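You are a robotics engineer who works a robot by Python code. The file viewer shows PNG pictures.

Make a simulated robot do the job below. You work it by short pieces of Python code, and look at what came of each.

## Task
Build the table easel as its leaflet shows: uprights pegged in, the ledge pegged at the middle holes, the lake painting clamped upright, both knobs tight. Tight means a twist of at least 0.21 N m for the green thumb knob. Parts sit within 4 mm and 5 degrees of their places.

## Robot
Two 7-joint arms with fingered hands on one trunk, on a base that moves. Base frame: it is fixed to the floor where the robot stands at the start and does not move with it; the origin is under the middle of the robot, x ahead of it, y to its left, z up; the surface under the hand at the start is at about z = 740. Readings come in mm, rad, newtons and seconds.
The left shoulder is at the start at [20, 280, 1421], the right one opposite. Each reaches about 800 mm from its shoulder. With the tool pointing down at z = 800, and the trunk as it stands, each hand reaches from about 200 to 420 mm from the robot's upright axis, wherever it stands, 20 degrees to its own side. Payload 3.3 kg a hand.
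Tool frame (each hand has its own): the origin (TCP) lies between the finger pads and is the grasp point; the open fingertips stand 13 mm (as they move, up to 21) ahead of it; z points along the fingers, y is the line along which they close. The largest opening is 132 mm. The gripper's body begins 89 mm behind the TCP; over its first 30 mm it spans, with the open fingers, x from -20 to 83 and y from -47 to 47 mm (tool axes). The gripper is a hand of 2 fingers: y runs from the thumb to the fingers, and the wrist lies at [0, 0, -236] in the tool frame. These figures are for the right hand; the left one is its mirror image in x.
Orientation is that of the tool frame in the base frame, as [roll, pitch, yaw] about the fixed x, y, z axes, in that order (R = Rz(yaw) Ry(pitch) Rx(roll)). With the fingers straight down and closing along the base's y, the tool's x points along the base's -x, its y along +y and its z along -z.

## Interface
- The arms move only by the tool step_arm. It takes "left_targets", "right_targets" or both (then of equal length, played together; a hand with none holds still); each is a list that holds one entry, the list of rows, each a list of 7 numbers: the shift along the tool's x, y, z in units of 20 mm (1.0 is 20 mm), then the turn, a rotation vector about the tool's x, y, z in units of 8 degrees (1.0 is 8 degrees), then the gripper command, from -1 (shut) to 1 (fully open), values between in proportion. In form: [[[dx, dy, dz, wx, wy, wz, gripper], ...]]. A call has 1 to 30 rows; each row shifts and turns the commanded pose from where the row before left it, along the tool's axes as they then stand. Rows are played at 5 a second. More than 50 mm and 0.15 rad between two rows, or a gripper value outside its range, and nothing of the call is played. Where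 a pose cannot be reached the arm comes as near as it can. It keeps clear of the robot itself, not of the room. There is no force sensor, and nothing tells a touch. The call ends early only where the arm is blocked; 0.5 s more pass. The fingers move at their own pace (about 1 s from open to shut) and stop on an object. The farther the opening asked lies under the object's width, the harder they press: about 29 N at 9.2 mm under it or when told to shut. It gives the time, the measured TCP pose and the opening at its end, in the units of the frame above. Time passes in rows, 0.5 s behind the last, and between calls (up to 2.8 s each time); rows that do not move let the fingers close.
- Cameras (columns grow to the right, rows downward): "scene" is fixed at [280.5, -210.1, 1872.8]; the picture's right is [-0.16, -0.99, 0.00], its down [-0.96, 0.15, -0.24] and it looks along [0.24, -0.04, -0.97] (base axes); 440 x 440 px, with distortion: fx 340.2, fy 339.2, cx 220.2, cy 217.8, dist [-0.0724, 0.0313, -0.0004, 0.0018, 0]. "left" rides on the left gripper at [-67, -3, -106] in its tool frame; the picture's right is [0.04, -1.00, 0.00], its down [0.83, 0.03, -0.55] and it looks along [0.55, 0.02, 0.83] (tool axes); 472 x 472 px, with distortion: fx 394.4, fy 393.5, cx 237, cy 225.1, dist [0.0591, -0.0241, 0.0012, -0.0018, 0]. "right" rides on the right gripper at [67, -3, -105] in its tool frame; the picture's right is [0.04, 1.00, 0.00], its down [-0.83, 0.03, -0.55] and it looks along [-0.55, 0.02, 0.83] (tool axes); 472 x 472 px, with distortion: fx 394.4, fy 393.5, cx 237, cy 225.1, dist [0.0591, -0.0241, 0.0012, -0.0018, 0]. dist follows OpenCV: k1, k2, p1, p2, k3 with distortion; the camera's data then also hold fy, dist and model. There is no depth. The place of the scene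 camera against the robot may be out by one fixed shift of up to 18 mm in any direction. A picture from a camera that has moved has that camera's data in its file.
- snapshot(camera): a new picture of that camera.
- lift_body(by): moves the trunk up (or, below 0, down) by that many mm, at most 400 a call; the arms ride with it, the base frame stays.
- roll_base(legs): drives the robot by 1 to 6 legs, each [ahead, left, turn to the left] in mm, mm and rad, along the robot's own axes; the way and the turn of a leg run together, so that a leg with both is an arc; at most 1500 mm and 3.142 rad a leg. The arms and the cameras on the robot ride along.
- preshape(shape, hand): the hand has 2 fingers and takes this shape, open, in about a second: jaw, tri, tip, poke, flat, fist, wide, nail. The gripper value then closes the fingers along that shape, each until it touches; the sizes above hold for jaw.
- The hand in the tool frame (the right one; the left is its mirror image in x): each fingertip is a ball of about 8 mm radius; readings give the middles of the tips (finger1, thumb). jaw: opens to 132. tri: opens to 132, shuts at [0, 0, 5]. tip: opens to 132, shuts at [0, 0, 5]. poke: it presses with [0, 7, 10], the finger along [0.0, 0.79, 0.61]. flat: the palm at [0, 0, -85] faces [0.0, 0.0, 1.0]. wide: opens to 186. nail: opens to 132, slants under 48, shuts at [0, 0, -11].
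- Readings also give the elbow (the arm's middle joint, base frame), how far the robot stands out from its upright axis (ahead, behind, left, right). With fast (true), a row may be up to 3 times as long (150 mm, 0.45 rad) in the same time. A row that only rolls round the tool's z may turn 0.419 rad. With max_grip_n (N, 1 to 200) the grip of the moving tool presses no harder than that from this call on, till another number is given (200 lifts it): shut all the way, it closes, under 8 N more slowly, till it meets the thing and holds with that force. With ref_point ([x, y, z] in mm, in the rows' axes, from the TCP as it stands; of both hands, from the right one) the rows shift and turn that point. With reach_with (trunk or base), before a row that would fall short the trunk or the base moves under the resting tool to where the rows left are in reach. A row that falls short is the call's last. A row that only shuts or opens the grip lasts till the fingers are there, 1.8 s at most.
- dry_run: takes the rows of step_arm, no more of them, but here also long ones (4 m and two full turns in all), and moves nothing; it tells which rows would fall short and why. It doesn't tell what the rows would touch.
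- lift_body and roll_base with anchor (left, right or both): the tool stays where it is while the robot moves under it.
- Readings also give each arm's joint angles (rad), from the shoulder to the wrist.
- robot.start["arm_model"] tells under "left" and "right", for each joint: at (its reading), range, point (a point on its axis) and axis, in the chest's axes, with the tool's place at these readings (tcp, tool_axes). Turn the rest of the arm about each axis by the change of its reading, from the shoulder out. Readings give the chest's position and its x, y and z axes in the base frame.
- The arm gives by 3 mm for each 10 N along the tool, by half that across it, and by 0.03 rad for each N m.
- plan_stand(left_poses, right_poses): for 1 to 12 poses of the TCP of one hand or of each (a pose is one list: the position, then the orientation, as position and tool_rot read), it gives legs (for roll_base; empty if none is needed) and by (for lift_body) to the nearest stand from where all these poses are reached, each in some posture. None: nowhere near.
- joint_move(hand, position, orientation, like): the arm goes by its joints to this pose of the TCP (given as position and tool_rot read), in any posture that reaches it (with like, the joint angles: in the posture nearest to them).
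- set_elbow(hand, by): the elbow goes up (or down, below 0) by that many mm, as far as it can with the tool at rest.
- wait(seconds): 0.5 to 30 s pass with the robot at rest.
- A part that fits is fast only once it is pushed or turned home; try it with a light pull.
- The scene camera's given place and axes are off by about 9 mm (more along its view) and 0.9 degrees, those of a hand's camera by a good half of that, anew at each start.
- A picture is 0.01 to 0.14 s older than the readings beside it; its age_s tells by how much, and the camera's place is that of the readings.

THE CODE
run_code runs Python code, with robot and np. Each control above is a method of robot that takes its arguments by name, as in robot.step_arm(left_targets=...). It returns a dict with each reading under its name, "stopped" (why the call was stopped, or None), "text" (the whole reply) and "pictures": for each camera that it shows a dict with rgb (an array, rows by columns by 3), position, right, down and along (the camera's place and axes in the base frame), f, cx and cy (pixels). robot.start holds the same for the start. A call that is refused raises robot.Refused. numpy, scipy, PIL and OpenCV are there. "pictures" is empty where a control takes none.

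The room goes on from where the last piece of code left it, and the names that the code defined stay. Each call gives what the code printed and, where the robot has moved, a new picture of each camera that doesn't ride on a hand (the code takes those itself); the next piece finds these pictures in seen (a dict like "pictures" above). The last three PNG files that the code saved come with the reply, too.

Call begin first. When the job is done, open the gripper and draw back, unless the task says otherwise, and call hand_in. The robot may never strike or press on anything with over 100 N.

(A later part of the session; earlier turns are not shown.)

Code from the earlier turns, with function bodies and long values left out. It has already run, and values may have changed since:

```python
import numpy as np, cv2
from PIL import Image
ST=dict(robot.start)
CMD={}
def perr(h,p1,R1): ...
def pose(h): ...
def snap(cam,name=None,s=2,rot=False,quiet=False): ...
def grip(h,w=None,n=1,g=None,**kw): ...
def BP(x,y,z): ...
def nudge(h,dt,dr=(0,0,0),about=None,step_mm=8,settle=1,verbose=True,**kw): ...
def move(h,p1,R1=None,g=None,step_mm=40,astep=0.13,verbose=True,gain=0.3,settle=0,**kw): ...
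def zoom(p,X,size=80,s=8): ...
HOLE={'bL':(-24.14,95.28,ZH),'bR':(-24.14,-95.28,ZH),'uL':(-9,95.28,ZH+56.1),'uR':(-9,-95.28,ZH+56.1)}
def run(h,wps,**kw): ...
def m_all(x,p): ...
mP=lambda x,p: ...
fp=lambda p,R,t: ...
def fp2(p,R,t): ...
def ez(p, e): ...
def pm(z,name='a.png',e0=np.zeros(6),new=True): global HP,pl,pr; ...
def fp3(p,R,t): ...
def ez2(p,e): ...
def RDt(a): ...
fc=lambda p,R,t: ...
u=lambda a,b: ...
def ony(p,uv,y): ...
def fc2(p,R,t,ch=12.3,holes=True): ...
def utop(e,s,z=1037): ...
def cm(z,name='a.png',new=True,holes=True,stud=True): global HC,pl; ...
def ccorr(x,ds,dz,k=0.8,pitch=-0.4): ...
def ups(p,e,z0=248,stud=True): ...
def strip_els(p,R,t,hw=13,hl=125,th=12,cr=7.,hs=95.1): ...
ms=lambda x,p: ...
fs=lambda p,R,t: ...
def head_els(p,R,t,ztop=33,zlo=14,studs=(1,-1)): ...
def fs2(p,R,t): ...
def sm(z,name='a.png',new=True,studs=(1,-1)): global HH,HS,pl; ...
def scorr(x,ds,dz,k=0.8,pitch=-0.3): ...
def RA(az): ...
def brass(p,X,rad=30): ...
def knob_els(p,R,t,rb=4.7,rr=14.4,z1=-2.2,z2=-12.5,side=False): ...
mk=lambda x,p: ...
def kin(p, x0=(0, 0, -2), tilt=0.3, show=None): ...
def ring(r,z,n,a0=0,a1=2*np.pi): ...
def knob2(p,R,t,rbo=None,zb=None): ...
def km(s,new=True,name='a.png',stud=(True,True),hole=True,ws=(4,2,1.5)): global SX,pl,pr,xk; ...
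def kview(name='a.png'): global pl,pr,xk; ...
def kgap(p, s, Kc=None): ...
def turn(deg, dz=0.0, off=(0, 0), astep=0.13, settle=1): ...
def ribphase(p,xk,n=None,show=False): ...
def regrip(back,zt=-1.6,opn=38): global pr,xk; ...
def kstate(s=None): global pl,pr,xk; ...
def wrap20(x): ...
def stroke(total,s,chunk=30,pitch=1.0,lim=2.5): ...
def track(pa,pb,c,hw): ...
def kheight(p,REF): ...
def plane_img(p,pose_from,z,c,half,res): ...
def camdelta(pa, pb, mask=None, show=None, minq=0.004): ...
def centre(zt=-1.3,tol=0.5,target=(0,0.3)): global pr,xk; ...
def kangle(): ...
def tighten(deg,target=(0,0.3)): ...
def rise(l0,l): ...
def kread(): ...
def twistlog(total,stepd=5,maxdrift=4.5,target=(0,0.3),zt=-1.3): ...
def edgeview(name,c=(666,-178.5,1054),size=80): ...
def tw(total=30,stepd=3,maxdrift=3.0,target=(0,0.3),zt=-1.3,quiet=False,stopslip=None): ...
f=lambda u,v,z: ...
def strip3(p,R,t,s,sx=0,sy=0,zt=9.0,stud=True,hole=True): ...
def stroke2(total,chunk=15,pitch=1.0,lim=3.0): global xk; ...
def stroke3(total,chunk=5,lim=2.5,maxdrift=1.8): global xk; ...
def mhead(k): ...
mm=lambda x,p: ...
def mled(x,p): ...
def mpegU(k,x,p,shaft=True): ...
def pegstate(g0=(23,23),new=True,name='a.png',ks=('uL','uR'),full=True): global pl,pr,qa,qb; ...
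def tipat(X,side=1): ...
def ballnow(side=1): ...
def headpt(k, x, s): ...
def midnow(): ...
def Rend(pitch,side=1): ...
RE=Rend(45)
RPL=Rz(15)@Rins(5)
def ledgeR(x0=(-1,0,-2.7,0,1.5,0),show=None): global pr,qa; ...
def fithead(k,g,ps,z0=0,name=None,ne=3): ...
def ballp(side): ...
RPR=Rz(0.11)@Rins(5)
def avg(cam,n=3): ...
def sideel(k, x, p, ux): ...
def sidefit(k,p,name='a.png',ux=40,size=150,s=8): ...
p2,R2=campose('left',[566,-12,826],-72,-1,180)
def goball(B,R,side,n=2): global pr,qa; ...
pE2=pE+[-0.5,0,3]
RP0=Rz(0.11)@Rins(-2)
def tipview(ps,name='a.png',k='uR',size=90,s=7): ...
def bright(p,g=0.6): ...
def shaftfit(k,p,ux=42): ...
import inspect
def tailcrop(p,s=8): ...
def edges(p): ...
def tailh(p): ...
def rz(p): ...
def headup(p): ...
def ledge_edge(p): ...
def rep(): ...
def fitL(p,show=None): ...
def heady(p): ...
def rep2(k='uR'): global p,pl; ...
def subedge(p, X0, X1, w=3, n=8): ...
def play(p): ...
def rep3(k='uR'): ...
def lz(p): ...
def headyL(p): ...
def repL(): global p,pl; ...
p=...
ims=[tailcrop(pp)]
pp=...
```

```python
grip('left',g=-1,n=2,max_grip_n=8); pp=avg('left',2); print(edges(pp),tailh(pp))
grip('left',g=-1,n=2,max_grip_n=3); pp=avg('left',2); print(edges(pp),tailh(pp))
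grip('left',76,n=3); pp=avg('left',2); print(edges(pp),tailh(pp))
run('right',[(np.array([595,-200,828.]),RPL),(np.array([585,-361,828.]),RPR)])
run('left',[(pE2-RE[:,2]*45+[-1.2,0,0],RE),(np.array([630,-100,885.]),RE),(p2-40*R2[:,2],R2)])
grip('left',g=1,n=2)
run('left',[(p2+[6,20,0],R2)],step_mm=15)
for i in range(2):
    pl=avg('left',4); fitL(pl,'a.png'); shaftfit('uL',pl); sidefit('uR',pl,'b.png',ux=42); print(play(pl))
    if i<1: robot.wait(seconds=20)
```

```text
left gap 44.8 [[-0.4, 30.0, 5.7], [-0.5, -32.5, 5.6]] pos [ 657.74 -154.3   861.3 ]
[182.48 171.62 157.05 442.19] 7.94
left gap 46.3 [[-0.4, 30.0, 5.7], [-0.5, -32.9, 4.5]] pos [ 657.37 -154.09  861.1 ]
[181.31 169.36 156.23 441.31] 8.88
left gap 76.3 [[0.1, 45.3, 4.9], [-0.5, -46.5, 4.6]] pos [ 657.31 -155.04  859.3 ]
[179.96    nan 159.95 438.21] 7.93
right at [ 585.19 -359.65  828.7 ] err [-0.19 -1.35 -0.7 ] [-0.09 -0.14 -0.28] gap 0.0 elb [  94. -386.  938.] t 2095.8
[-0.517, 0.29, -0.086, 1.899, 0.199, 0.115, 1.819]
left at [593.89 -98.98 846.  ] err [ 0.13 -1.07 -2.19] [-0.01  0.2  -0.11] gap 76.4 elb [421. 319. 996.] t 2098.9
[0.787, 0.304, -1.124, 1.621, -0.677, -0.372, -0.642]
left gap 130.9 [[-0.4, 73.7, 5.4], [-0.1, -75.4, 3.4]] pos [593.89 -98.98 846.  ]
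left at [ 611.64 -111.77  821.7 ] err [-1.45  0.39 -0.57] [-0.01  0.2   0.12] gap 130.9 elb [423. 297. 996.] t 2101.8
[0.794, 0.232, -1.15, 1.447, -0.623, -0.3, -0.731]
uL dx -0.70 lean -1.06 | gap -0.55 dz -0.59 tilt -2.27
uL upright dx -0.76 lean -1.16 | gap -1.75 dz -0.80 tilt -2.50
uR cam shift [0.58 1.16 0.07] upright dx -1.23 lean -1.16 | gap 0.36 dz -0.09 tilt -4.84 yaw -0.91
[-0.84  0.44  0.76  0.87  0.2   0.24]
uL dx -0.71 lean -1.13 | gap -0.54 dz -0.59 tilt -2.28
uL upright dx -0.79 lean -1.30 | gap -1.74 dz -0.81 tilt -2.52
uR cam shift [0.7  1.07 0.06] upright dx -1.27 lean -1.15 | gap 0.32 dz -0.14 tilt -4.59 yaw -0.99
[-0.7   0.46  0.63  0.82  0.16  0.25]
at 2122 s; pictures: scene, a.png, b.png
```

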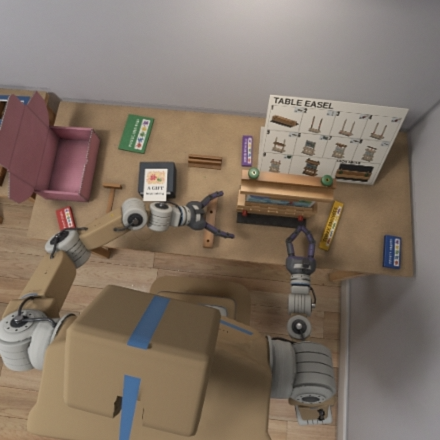

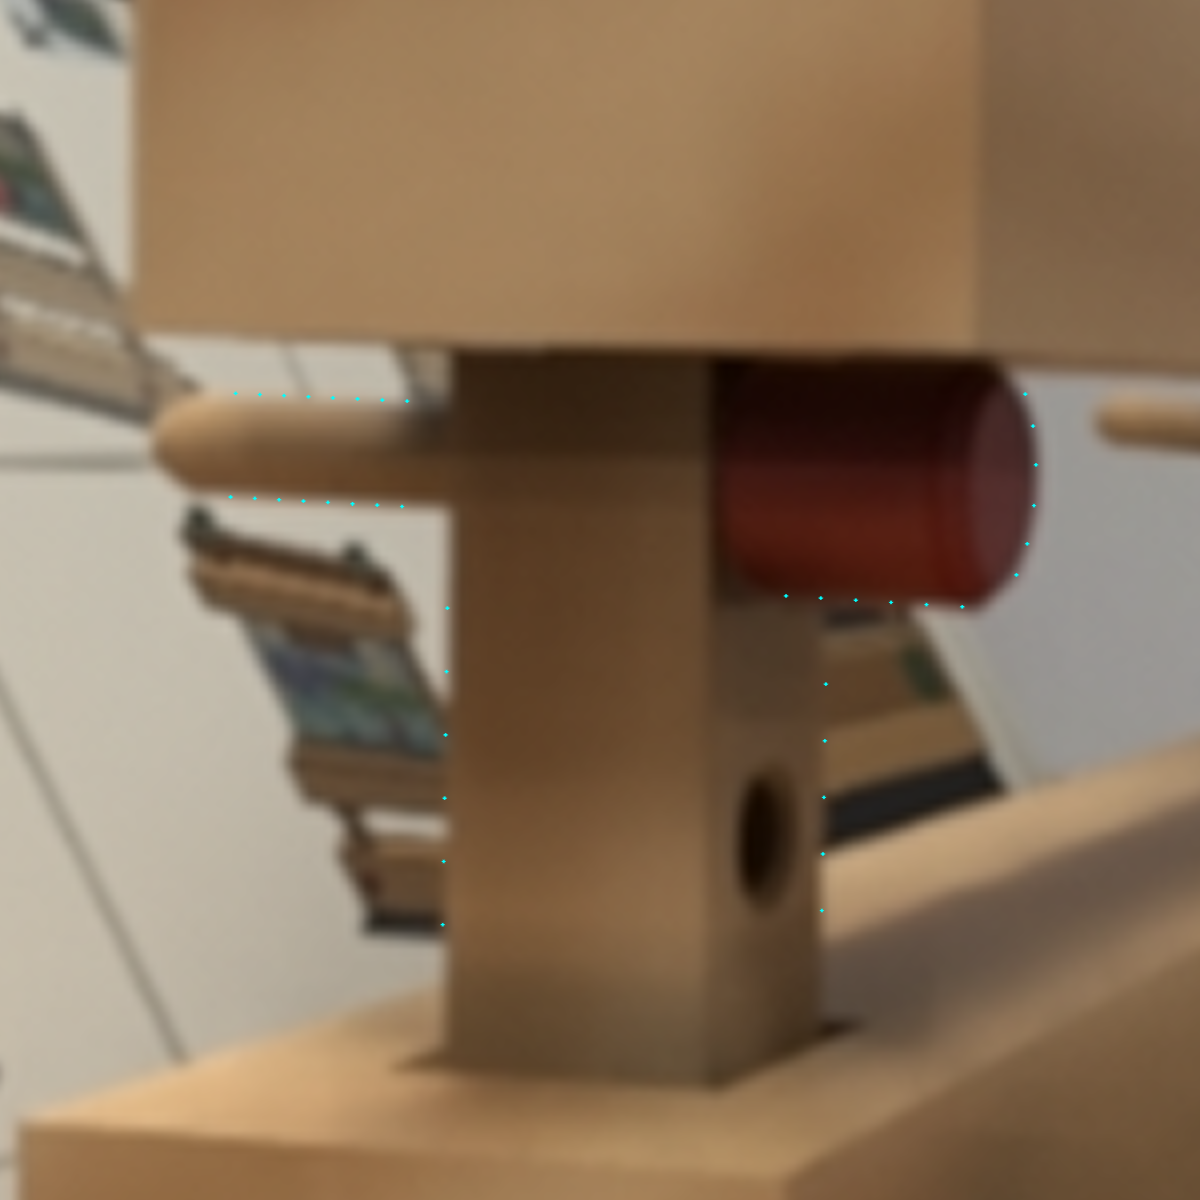

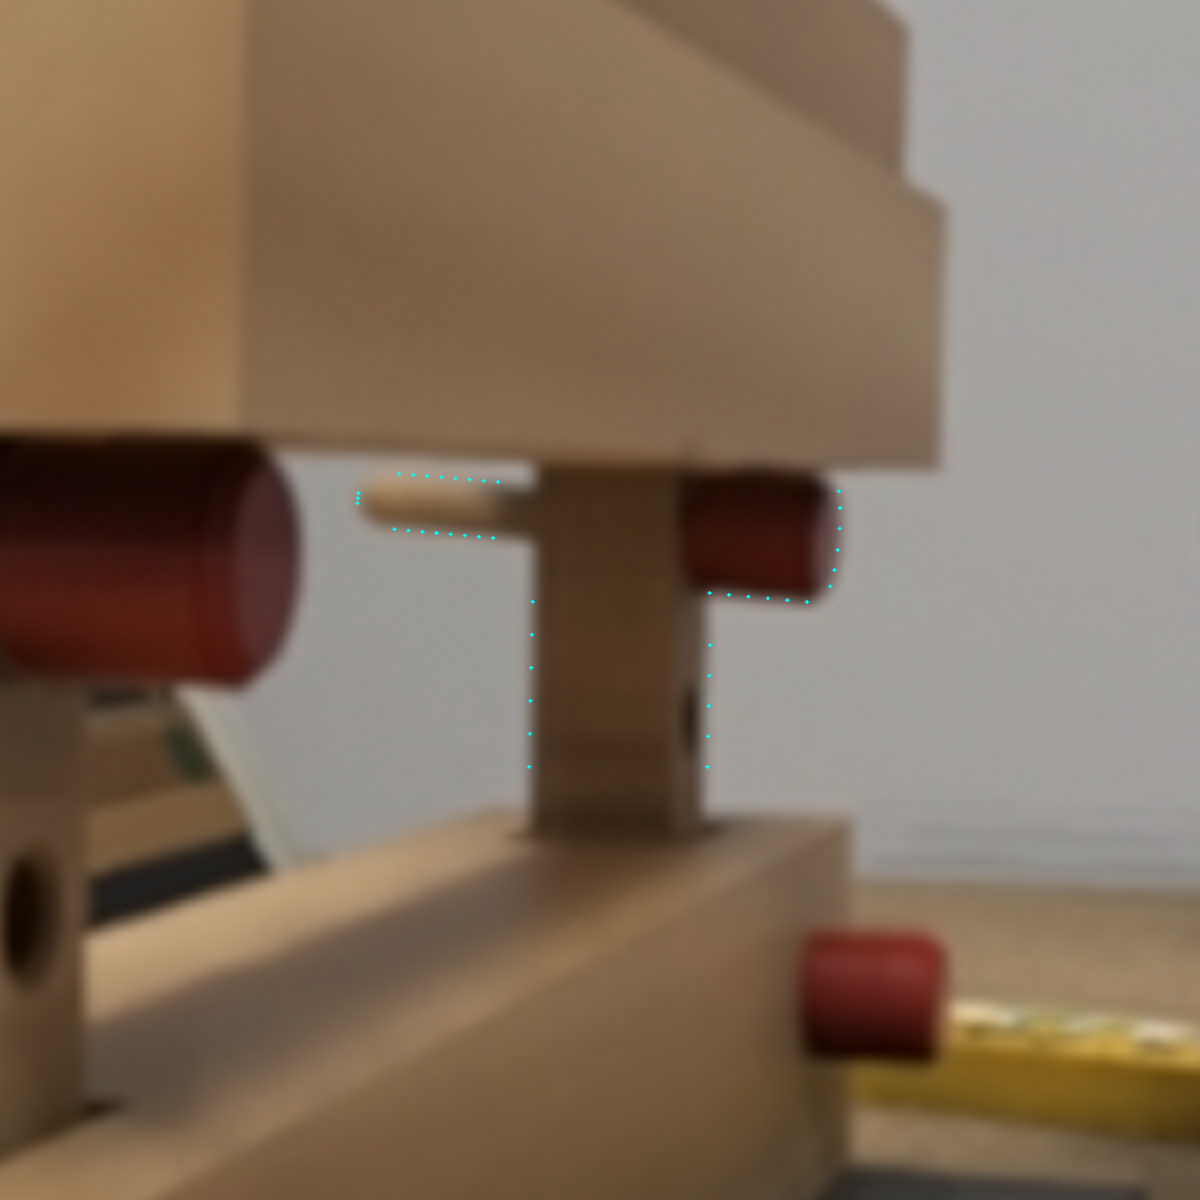

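```python
def ispic(v): return isinstance(v,dict) and 'rgb' in v and 'position' in v
for k,v in list(globals().items()):
    if k.startswith('_'): continue
    L_=[(k,v)] if ispic(v) else ([(k+'[%d]'%i,u) for i,u in enumerate(v) if ispic(u)] if isinstance(v,(list,tuple)) else ([(k+'[%r]'%i,u) for i,u in v.items() if ispic(u)] if isinstance(v,dict) else []))
    for n,u in L_:
        if u['position'][2]>1000 and u['position'][2]<1500: print(n,np.round(u['position']),[ (kk,u[kk]) for kk in u if kk in ('t','time','cam','name')])
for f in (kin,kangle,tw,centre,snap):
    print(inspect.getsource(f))
```

```text
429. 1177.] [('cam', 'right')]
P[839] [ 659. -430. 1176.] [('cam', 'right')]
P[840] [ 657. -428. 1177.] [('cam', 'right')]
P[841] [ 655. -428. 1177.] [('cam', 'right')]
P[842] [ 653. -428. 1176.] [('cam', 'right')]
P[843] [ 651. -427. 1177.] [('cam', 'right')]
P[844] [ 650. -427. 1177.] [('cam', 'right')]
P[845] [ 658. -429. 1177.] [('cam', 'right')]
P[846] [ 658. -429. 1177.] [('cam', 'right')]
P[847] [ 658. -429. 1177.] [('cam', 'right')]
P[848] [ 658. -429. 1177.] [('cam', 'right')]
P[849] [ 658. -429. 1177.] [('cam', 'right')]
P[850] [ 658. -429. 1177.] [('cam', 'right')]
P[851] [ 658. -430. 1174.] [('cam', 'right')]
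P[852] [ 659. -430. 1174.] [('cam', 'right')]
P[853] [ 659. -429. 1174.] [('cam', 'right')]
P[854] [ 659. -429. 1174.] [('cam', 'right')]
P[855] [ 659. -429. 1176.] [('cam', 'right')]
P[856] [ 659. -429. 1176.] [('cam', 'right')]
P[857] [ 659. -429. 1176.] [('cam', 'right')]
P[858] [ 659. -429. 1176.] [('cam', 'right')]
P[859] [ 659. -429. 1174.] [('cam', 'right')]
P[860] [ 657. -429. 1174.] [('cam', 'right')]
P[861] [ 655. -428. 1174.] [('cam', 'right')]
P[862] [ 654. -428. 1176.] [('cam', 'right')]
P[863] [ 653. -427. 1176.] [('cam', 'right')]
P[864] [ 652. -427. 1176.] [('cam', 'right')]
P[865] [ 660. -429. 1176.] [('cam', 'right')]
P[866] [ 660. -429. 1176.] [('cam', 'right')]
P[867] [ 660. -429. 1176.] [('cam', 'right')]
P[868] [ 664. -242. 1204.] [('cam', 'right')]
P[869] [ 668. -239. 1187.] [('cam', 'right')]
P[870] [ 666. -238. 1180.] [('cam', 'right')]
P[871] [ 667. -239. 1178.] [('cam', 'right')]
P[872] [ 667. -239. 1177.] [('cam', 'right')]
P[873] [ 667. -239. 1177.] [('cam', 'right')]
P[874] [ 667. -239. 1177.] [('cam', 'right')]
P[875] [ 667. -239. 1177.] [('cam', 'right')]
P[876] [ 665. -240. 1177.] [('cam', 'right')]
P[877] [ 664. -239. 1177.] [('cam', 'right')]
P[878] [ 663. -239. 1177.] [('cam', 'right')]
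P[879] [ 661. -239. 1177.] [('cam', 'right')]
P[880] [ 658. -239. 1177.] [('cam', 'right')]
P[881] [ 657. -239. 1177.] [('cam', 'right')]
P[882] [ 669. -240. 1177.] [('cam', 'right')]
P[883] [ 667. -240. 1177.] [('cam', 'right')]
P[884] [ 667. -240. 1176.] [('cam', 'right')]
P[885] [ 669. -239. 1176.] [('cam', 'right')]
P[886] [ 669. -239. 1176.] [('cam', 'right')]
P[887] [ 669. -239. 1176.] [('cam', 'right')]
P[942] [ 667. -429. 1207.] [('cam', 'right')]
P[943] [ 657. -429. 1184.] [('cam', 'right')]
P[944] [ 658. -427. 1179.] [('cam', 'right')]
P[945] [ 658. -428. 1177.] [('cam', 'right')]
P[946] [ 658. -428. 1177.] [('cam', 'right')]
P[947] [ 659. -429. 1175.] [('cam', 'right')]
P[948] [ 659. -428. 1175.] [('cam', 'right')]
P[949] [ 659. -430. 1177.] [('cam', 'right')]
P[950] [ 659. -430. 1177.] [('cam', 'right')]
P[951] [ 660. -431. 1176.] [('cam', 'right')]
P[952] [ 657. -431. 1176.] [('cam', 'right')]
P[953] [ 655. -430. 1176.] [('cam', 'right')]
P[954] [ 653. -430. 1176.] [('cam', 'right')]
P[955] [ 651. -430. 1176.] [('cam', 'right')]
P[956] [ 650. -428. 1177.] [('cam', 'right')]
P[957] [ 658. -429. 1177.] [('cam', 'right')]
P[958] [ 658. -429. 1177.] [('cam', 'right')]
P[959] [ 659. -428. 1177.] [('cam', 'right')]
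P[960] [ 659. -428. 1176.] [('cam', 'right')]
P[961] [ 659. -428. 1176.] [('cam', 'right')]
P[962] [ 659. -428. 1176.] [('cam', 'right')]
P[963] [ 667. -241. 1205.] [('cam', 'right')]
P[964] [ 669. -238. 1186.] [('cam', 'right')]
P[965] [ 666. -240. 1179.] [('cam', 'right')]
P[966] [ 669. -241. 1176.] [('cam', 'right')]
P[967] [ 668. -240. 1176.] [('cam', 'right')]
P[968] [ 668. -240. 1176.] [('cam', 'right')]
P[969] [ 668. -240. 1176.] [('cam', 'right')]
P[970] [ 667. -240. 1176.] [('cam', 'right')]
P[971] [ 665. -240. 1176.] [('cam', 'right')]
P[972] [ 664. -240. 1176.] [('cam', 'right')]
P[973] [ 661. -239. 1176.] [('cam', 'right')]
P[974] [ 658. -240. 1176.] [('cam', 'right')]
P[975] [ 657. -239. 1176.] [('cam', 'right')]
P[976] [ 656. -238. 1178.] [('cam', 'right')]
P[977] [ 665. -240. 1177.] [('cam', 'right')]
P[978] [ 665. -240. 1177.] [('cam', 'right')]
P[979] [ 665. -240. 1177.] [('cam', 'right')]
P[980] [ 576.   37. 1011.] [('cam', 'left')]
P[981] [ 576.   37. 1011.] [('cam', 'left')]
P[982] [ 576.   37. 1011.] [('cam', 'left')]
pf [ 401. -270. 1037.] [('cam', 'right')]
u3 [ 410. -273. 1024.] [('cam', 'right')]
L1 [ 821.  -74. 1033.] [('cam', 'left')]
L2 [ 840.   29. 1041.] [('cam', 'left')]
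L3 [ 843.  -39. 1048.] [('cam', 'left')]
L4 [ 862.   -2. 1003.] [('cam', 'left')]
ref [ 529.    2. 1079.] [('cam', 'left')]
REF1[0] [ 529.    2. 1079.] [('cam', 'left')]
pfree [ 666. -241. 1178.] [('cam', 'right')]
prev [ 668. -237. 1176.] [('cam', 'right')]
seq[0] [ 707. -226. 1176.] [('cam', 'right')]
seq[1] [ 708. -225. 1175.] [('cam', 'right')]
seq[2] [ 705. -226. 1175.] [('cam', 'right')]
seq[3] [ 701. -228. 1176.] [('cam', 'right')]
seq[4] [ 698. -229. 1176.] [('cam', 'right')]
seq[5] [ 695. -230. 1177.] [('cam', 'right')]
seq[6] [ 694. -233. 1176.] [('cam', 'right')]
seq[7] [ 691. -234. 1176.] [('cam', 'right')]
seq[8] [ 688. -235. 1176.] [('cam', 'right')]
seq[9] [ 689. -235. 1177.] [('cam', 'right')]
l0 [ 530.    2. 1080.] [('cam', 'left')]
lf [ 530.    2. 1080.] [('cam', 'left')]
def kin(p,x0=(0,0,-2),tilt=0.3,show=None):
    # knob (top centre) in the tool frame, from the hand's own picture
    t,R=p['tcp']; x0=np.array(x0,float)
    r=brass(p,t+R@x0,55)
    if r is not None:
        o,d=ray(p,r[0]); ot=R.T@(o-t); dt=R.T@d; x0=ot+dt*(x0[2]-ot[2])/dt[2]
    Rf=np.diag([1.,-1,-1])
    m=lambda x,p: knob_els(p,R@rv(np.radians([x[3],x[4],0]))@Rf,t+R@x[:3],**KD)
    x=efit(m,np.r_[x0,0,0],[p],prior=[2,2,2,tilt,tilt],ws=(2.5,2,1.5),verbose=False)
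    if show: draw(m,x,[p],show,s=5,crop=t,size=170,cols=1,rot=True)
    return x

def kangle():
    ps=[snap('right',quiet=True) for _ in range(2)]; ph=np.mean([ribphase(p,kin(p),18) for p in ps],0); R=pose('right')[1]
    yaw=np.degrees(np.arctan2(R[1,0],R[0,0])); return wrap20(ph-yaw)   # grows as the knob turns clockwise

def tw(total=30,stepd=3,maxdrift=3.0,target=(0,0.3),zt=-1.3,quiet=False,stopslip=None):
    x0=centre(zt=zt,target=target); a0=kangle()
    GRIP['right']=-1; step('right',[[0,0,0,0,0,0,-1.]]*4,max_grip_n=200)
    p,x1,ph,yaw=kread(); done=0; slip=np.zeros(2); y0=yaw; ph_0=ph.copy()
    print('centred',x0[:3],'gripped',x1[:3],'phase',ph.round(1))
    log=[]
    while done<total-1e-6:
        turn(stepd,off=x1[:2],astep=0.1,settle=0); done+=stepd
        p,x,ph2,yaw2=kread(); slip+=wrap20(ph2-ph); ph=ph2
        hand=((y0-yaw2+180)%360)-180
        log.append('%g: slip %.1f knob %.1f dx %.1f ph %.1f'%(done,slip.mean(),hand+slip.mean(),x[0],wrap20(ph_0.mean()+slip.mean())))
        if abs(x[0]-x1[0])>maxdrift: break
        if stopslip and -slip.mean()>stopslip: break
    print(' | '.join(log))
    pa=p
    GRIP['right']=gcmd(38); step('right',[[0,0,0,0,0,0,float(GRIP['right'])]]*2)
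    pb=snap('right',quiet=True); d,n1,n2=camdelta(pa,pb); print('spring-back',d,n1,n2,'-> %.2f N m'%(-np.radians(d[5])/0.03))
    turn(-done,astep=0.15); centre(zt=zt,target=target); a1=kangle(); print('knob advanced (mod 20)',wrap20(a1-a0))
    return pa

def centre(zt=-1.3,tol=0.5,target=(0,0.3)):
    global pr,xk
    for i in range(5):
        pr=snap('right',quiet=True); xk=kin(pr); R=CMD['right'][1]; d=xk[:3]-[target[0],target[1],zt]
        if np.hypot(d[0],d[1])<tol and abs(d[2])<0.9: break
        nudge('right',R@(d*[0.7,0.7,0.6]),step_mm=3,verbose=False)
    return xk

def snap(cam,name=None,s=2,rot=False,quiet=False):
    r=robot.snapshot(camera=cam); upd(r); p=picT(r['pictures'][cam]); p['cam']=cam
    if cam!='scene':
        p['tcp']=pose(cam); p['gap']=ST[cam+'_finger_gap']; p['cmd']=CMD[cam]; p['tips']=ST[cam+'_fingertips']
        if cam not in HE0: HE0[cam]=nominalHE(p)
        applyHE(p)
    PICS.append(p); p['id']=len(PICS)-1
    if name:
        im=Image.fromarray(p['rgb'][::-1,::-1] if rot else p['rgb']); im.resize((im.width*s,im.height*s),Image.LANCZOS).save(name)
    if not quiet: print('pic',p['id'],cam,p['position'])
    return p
at 2122 s; pictures: none, as the robot has not moved
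```

```python
run('left',[(p2,R2)],step_mm=15)
run('right',[(np.array([596,-366.5,826.]),RP0)],step_mm=10)
grip('right',28,n=3)
move('right',np.array([620,-367.2,824.8]),RP0,step_mm=8,settle=1,gain=0)
move('right',np.array([632,-367.2,824.8]),RP0,step_mm=6,settle=1,gain=0)
move('right',np.array([642.2,-367.2,824.8]),RP0,step_mm=4,settle=1,gain=0)
rep3()
Image.fromarray(zoom(p,BP(-20,HOLE['uR'][1],826),160,6)).save('b.png'); tipview([pl],'a.png',size=110,s=8)
```

```text
left at [ 605.32 -132.47  819.7 ] err [-1.12  1.09  1.43] [-0.18  0.17 -0.16] gap 130.9 elb [423. 282. 990.] t 2122.7
[0.791, 0.18, -1.166, 1.421, -0.602, -0.332, -0.737]
right at [ 596.62 -364.18  825.5 ] err [-0.62 -2.32  0.5 ] [ 0.19  0.04 -0.1 ] gap 0.0 elb [ 114. -378.  931.] t 2123.5
[-0.436, 0.262, -0.087, 1.723, 0.213, 0.335, 1.826]
right gap 25.9 [[0.4, 21.9, 5.9], [-0.4, -22.3, 5.2]] pos [ 596.33 -364.25  825.3 ]
right at [ 619.29 -367.39  823.8 ] err [0.71 0.19 1.  ] [ 0.2  -0.13  0.13] gap 25.9 elb [ 135. -380.  923.] t 2125.9
right at [ 631.36 -368.03  824.1 ] err [0.64 0.83 0.7 ] [ 0.21 -0.02  0.02] gap 25.9 elb [ 145. -375.  918.] t 2126.7
right at [ 641.55 -368.65  824.8 ] err [0.65 1.45 0.  ] [ 0.2  -0.13  0.13] gap 25.9 elb [ 153. -375.  919.] t 2127.6
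R dx -1.10 gap 0.90 tilt -4.88 | L dx 0.06 gap 0.08 tilt -2.96 | heady -1.5 lag [0.65 1.45 0.  ] gap 25.9
      playR -0.81 pitchR 0.37 uprR 0.98 | playL 1.01 pitchL 0.03 uprL 0.11
at 2128 s; pictures: scene, b.png, a.png
```

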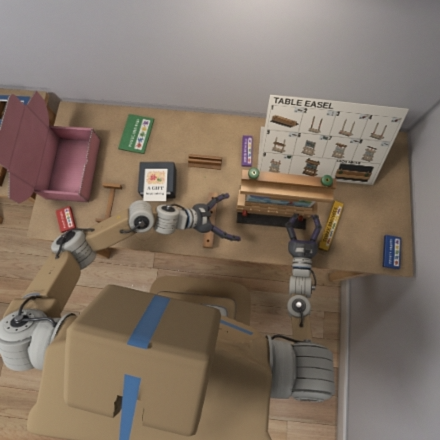

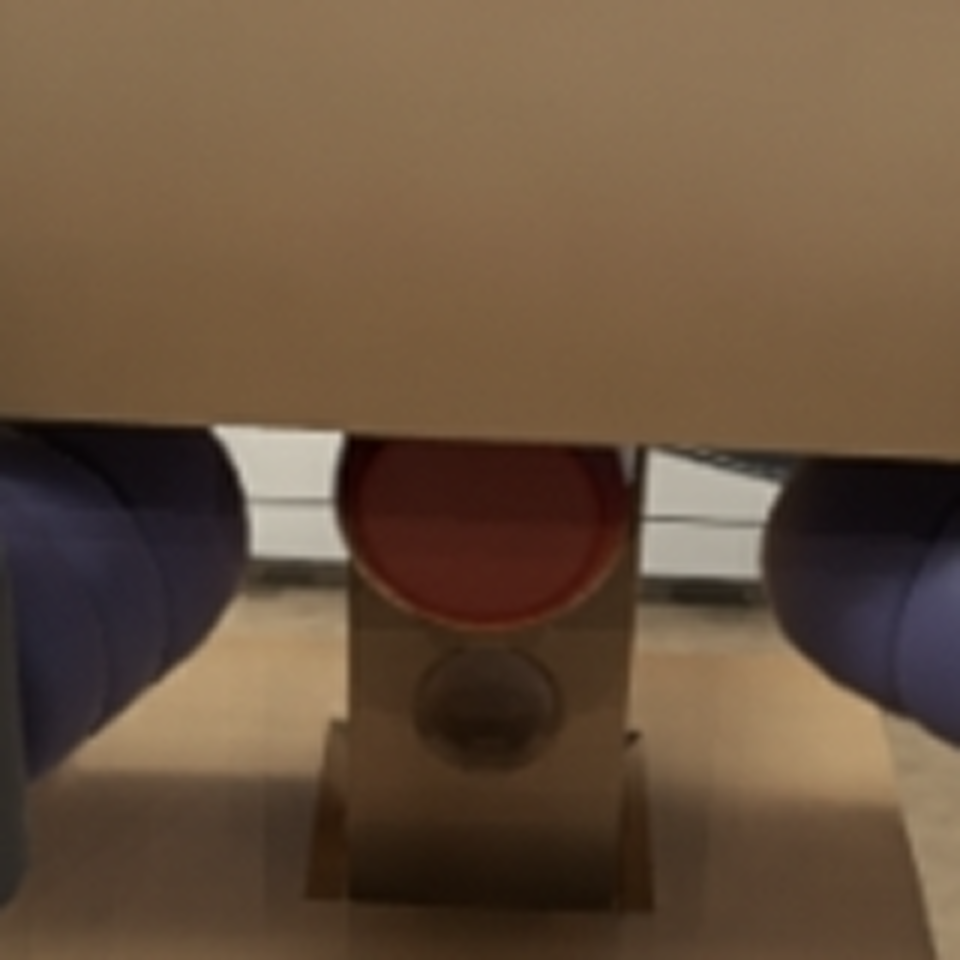

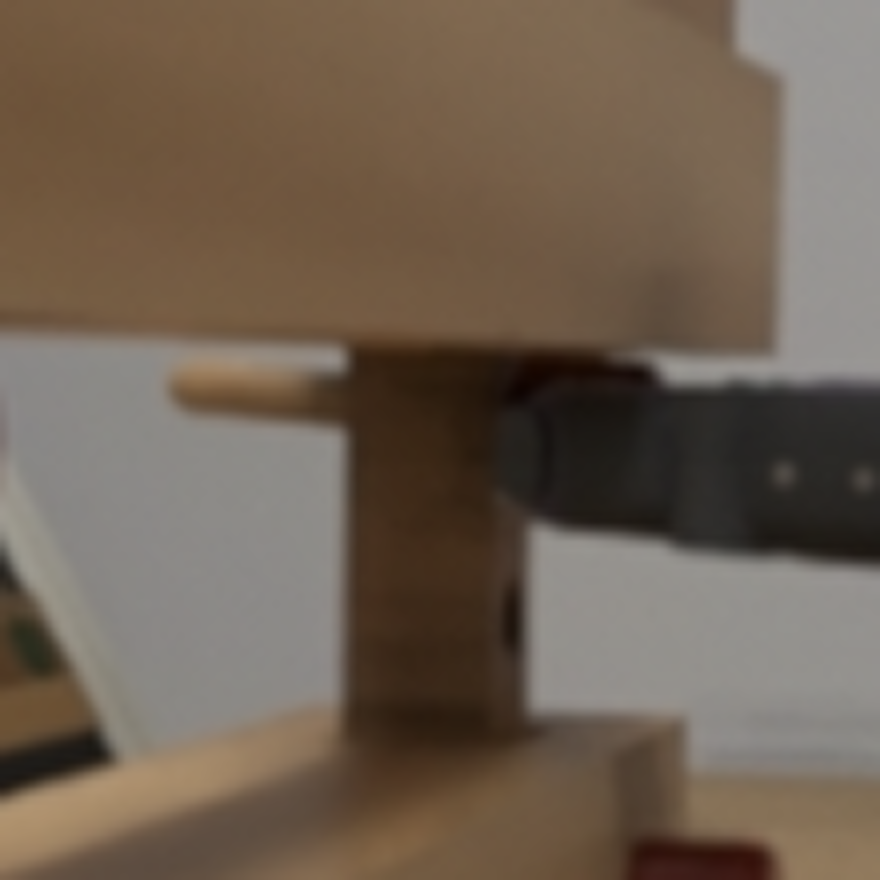

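```python
nudge('right',[0,1.1,0],verbose=False)
r,l,y0=rep3()
grip('right',g=-1,n=5,max_grip_n=7); r,l,y=rep3()
for i in range(8):
    if r[4]>-2.6: break
    nudge('right',[-0.3,0,0.35],verbose=False); r,l,y=rep3()
Image.fromarray(rz(p)).save('b.png'); tipview([pl],'a.png',size=110,s=8)
```

```text
R dx -1.10 gap 0.90 tilt -4.89 | L dx 0.05 gap 0.09 tilt -2.98 | heady 0.0 lag [1.   1.61 0.7 ] gap 25.9
      playR -0.77 pitchR 0.30 uprR 1.01 | playL 1.02 pitchL 0.01 uprL 0.10
right gap 9.6 [[-0.4, 14.5, 5.2], [0.2, -13.0, 5.4]] pos [ 641.37 -367.56  823.9 ]
R dx -1.19 gap 0.78 tilt -4.23 | L dx 0.07 gap 0.26 tilt -3.27 | heady 8.5 lag [0.83 1.46 0.9 ] gap 9.6
      playR -0.93 pitchR 0.41 uprR 0.95 | playL 1.02 pitchL -0.02 uprL 0.04
R dx -1.22 gap 0.82 tilt -4.19 | L dx 0.12 gap 0.31 tilt -3.19 | heady 8.5 lag [0.53 1.46 1.15] gap 9.6
      playR -0.96 pitchR 0.43 uprR 0.90 | playL 1.03 pitchL -0.03 uprL 0.06
R dx -1.22 gap 1.26 tilt -3.16 | L dx 0.11 gap 0.36 tilt -3.96 | heady 10.0 lag [0.86 1.42 1.4 ] gap 9.6
      playR -1.10 pitchR 0.57 uprR 0.89 | playL 1.05 pitchL -0.06 uprL 0.03
R dx -1.25 gap 1.33 tilt -1.00 | L dx 0.02 gap 0.33 tilt -4.19 | heady 13.0 lag [1.39 1.43 1.15] gap 9.7
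      playR -1.08 pitchR 0.56 uprR 0.86 | playL 0.93 pitchL -0.00 uprL 0.05
at 2132 s; pictures: scene, b.png, a.png
```

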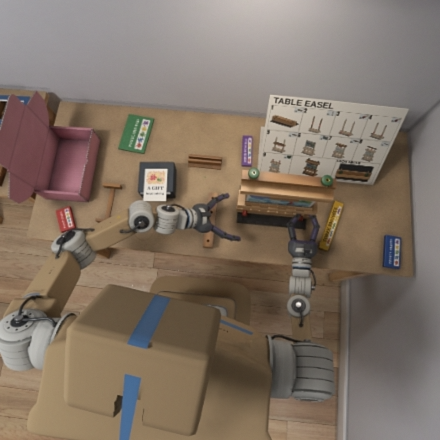

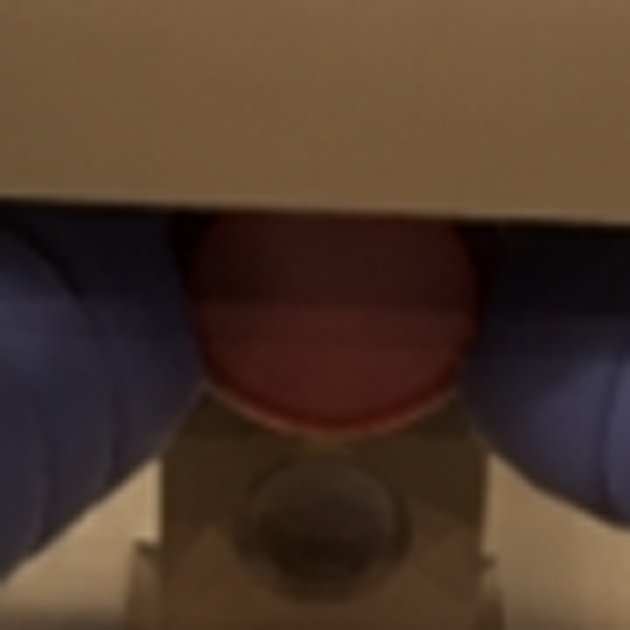

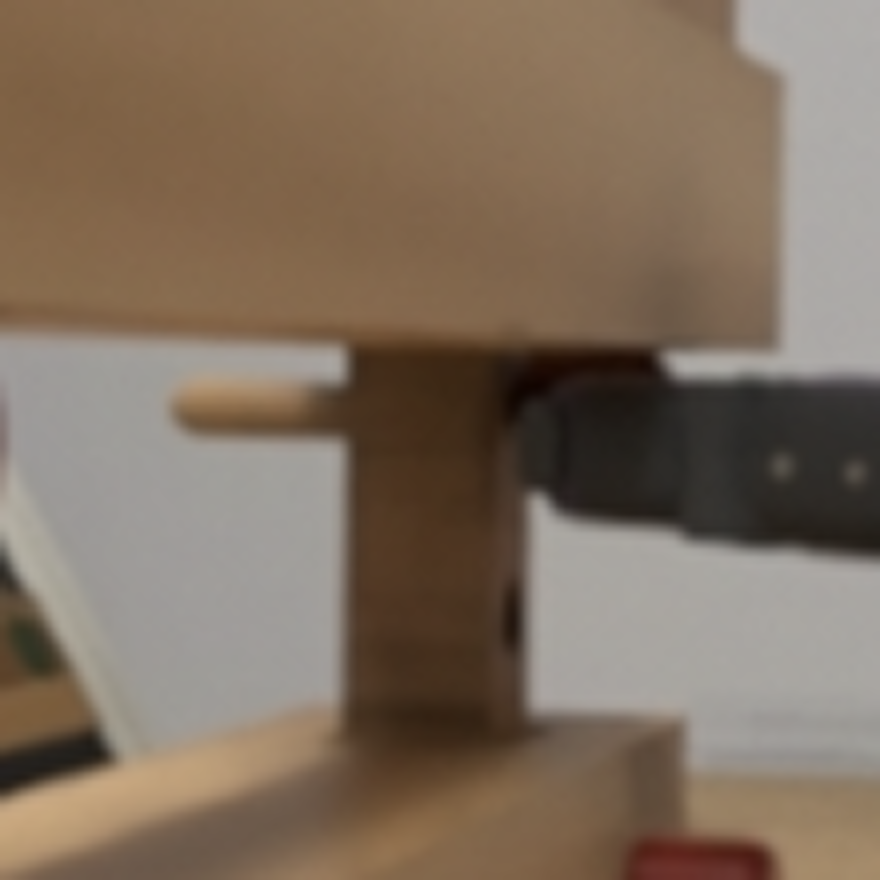

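```python
grip('right',27,n=2); rep3()
nudge('right',[0,0,-1.0],verbose=False); nudge('right',[-28,0,0],step_mm=7); rep3(); print(heady(p))
Image.fromarray(zoom(p,BP(-20,HOLE['uR'][1],826),160,6)).save('c.png')
run('right',[(np.array([585,-366,826.]),RP0)],step_mm=15)
run('left',[(p2+[6,20,0],R2)],step_mm=15)
for i in range(2):
    pl=avg('left',4); fitL(pl,'a.png'); shaftfit('uL',pl); sidefit('uR',pl,'b.png',ux=42); print(play(pl))
    if i<1: robot.wait(seconds=20)
```

```text
right gap 26.4 [[0.3, 21.2, 4.6], [-0.4, -22.4, 4.4]] pos [ 639.72 -367.58  825.  ]
R dx -1.09 gap 1.13 tilt -3.00 | L dx -0.05 gap 0.30 tilt -4.83 | heady 10.5 lag [1.58 1.48 0.85] gap 26.4
      playR -1.06 pitchR 0.51 uprR 1.00 | playL 0.86 pitchL 0.04 uprL 0.06
right at [ 613.02 -365.95  824.  ] err [ 0.28 -0.15  0.85] [0.11 0.39 0.07] gap 26.5 elb [ 131. -380.  922.] t 2134.4
R dx -1.16 gap 1.17 tilt -3.76 | L dx 0.05 gap 0.46 tilt -5.48 | heady 11.5 lag [ 0.28 -0.15  0.85] gap 26.5
      playR -0.97 pitchR 0.43 uprR 0.82 | playL 0.83 pitchL 0.04 uprL 0.06
11.5
right at [ 586.04 -365.63  825.3 ] err [-1.04 -0.37  0.7 ] [0.03 0.22 0.01] gap 26.5 elb [ 108. -381.  932.] t 2135.1
[-0.469, 0.269, -0.094, 1.742, 0.23, 0.347, 1.834]
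left at [ 609.11 -110.78  822.2 ] err [ 1.09 -0.6  -1.07] [-0.14 -0.41  0.01] gap 130.9 elb [424. 299. 993.] t 2135.9
[0.794, 0.237, -1.145, 1.459, -0.635, -0.304, -0.717]
uL dx -0.83 lean -1.41 | gap -0.32 dz -0.61 tilt -4.91
uL upright dx -0.89 lean -1.57 | gap -1.11 dz -0.79 tilt -5.36
uR cam shift [1.18 1.32 0.17] upright dx -1.12 lean -1.41 | gap 0.90 dz -0.16 tilt -3.40 yaw -0.79
[-0.74  0.28  0.82  0.83 -0.02  0.21]
uL dx -0.81 lean -1.31 | gap -0.28 dz -0.58 tilt -4.89
uL upright dx -0.87 lean -1.46 | gap -1.27 dz -0.79 tilt -5.34
uR cam shift [1.23 1.28 0.03] upright dx -1.12 lean -1.37 | gap 0.88 dz -0.13 tilt -3.47 yaw -0.77
[-0.72  0.25  0.79  0.83 -0.03  0.25]
at 2156 s; pictures: scene, c.png, a.png, b.png
```

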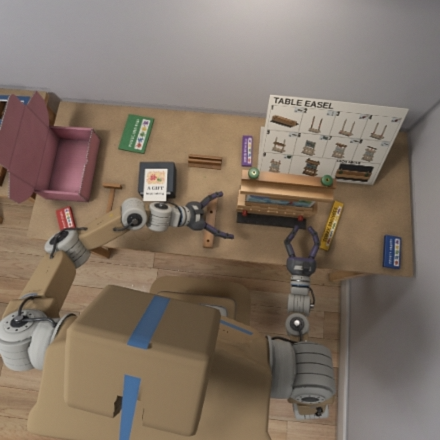

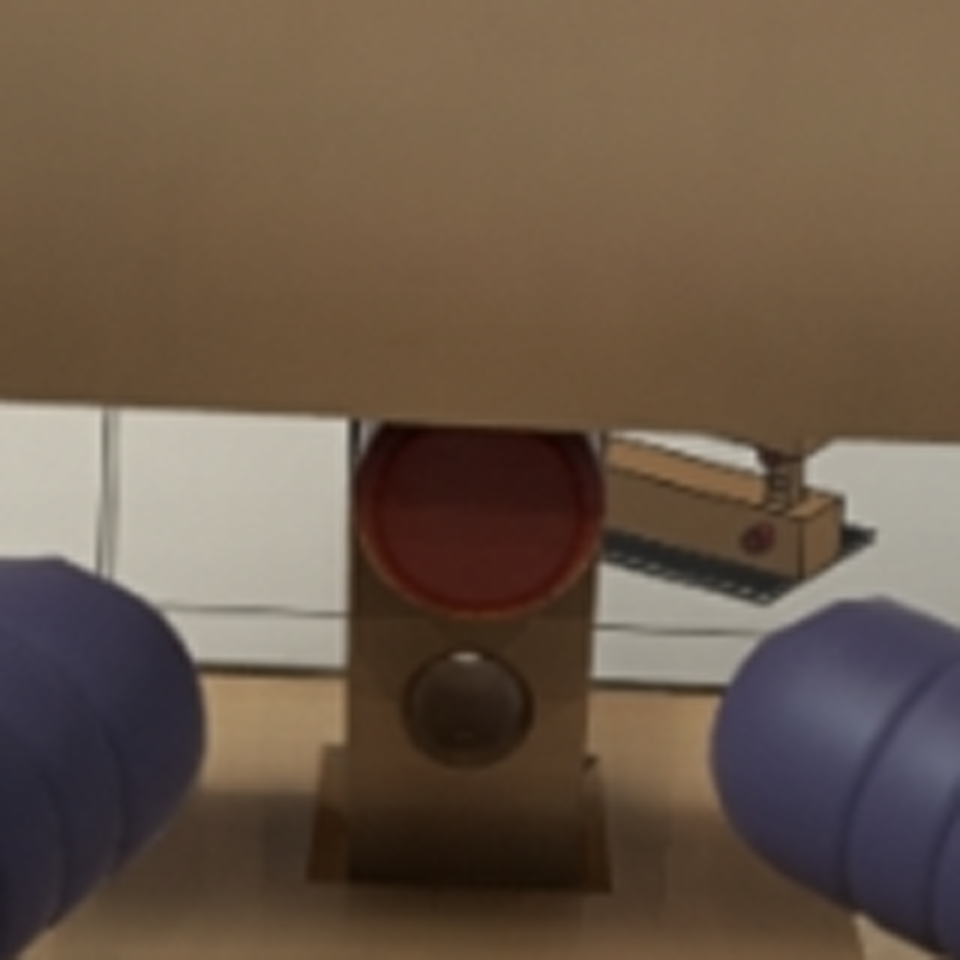

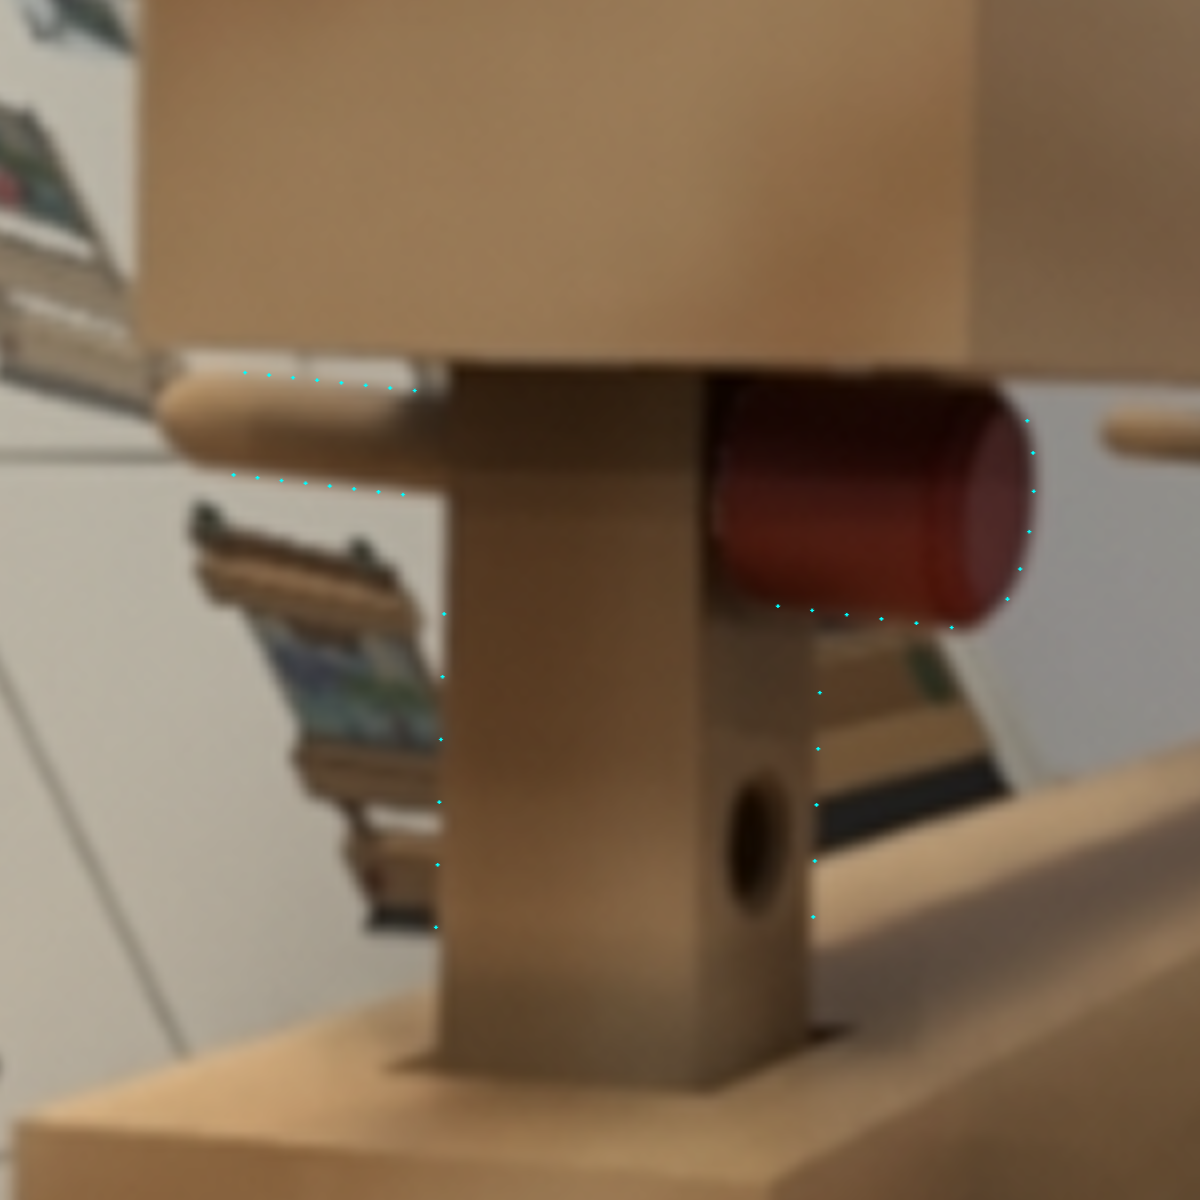

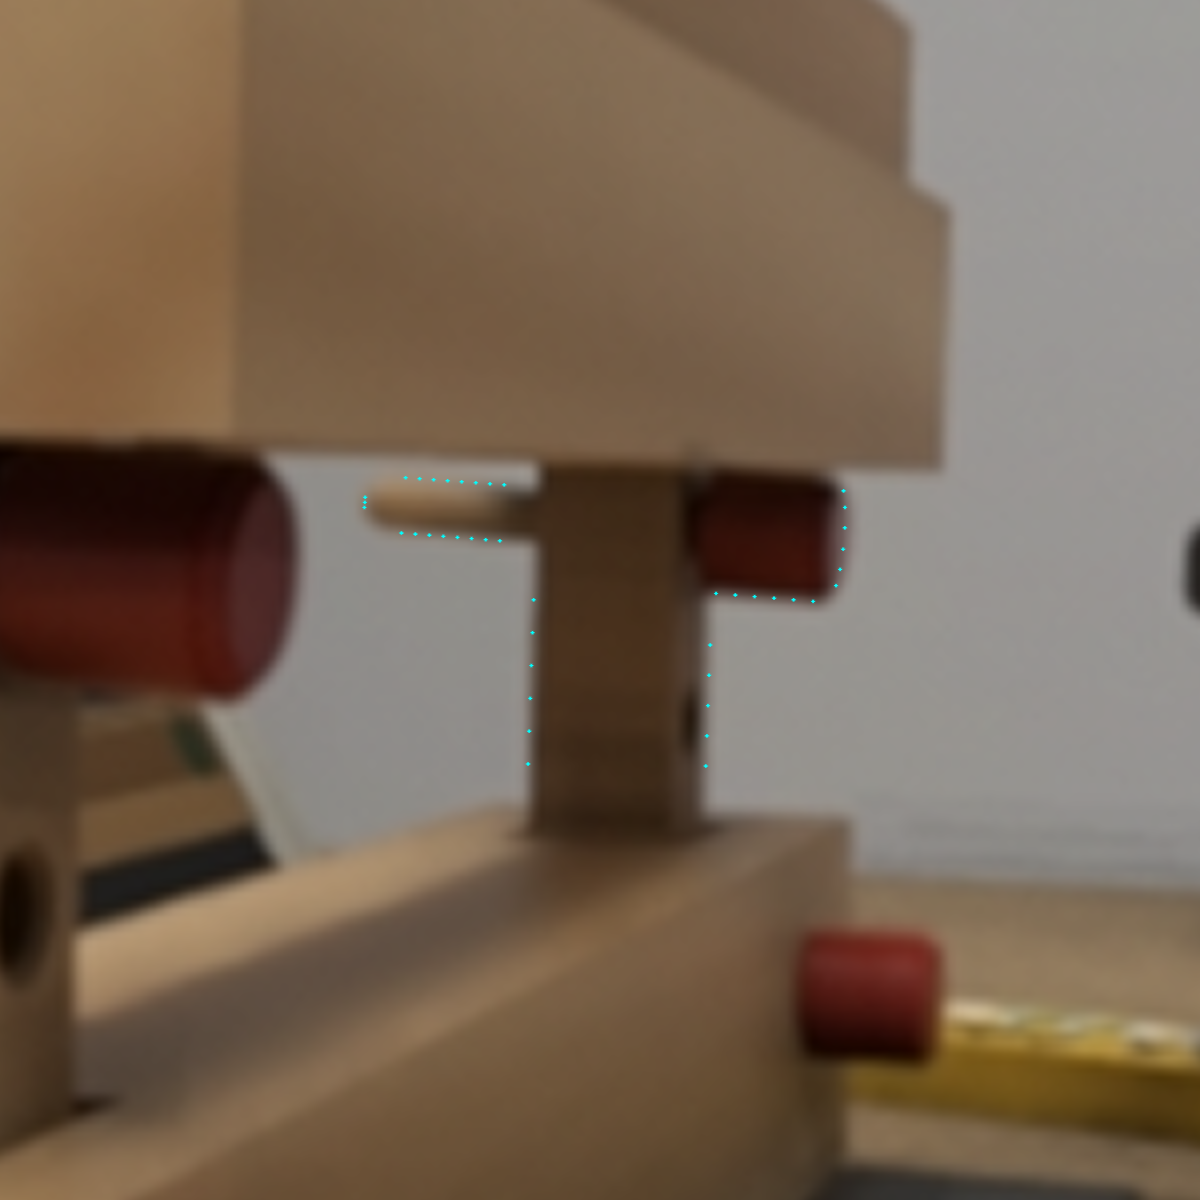

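```python
run('left',[(p2-40*R2[:,2],R2)])
grip('left',76,n=2)
run('left',[(np.array([630,-100,885.]),RE),(pE2-RE[:,2]*45+[-1.2,0,0],RE)])
move('left',np.array([659.6,-155.0,859.6]),RE,step_mm=10,gain=0,settle=2)
def ledgec(p):
    g=p['rgb'][::-1,::-1].astype(float)
    def ed(prof,a,b,sign):
        d=sign*np.gradient(prof); i=a+np.argmax(d[a:b]); w=np.clip(d[i-2:i+3],0,None); return (np.arange(i-2,i+3)*w).sum()/w.sum()
    pr_=g[246:252,:,2].mean(0); return np.round([ed(pr_,140,162,-1),ed(pr_,310,332,1)],2)
pa=avg('left',2); print(edges(pa),tailh(pa),ledgec(pa))
grip('left',56,n=2); pb=avg('left',2); print(edges(pb),tailh(pb),ST['left_fingertips'])
Image.fromarray(pb['rgb'][::-1,::-1]).resize((1416,1416),Image.LANCZOS).save('a.png')
```

```text
left at [ 595.53 -100.51  843.6 ] err [-1.52  0.46  0.21] [-0.15 -0.38 -0.04] gap 130.9 elb [422. 316. 995.] t 2156.7
[0.791, 0.297, -1.119, 1.611, -0.689, -0.37, -0.634]
left gap 77.6 [[0.3, 44.4, 5.5], [-0.2, -46.8, 5.3]] pos [ 595.29 -100.37  843.8 ]
left at [ 658.89 -120.69  889.6 ] err [ 0.43 -2.39  1.76] [ 0.21 -0.02  0.3 ] gap 78.2 elb [ 493.  217. 1118.] t 2160.4
[1.306, -0.049, -1.246, 0.801, -1.058, 0.141, -0.855]
left at [ 660.11 -157.4   858.5 ] err [-0.51  2.4   1.1 ] [0.09 0.06 0.15] gap 78.2 elb [ 481.  155. 1124.] t 2162.6
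[186.91 175.45 160.45 442.49] 14.23 [148.88 323.72]
left gap 55.8 [[0.8, 34.9, 5.2], [-0.3, -35.8, 4.6]] pos [ 660.01 -157.43  858.7 ]
[186.73 175.11 159.63 442.97] 14.39 [[0.8, 34.9, 5.2], [-0.3, -35.8, 4.6]]
at 2164 s; pictures: scene, a.png
```

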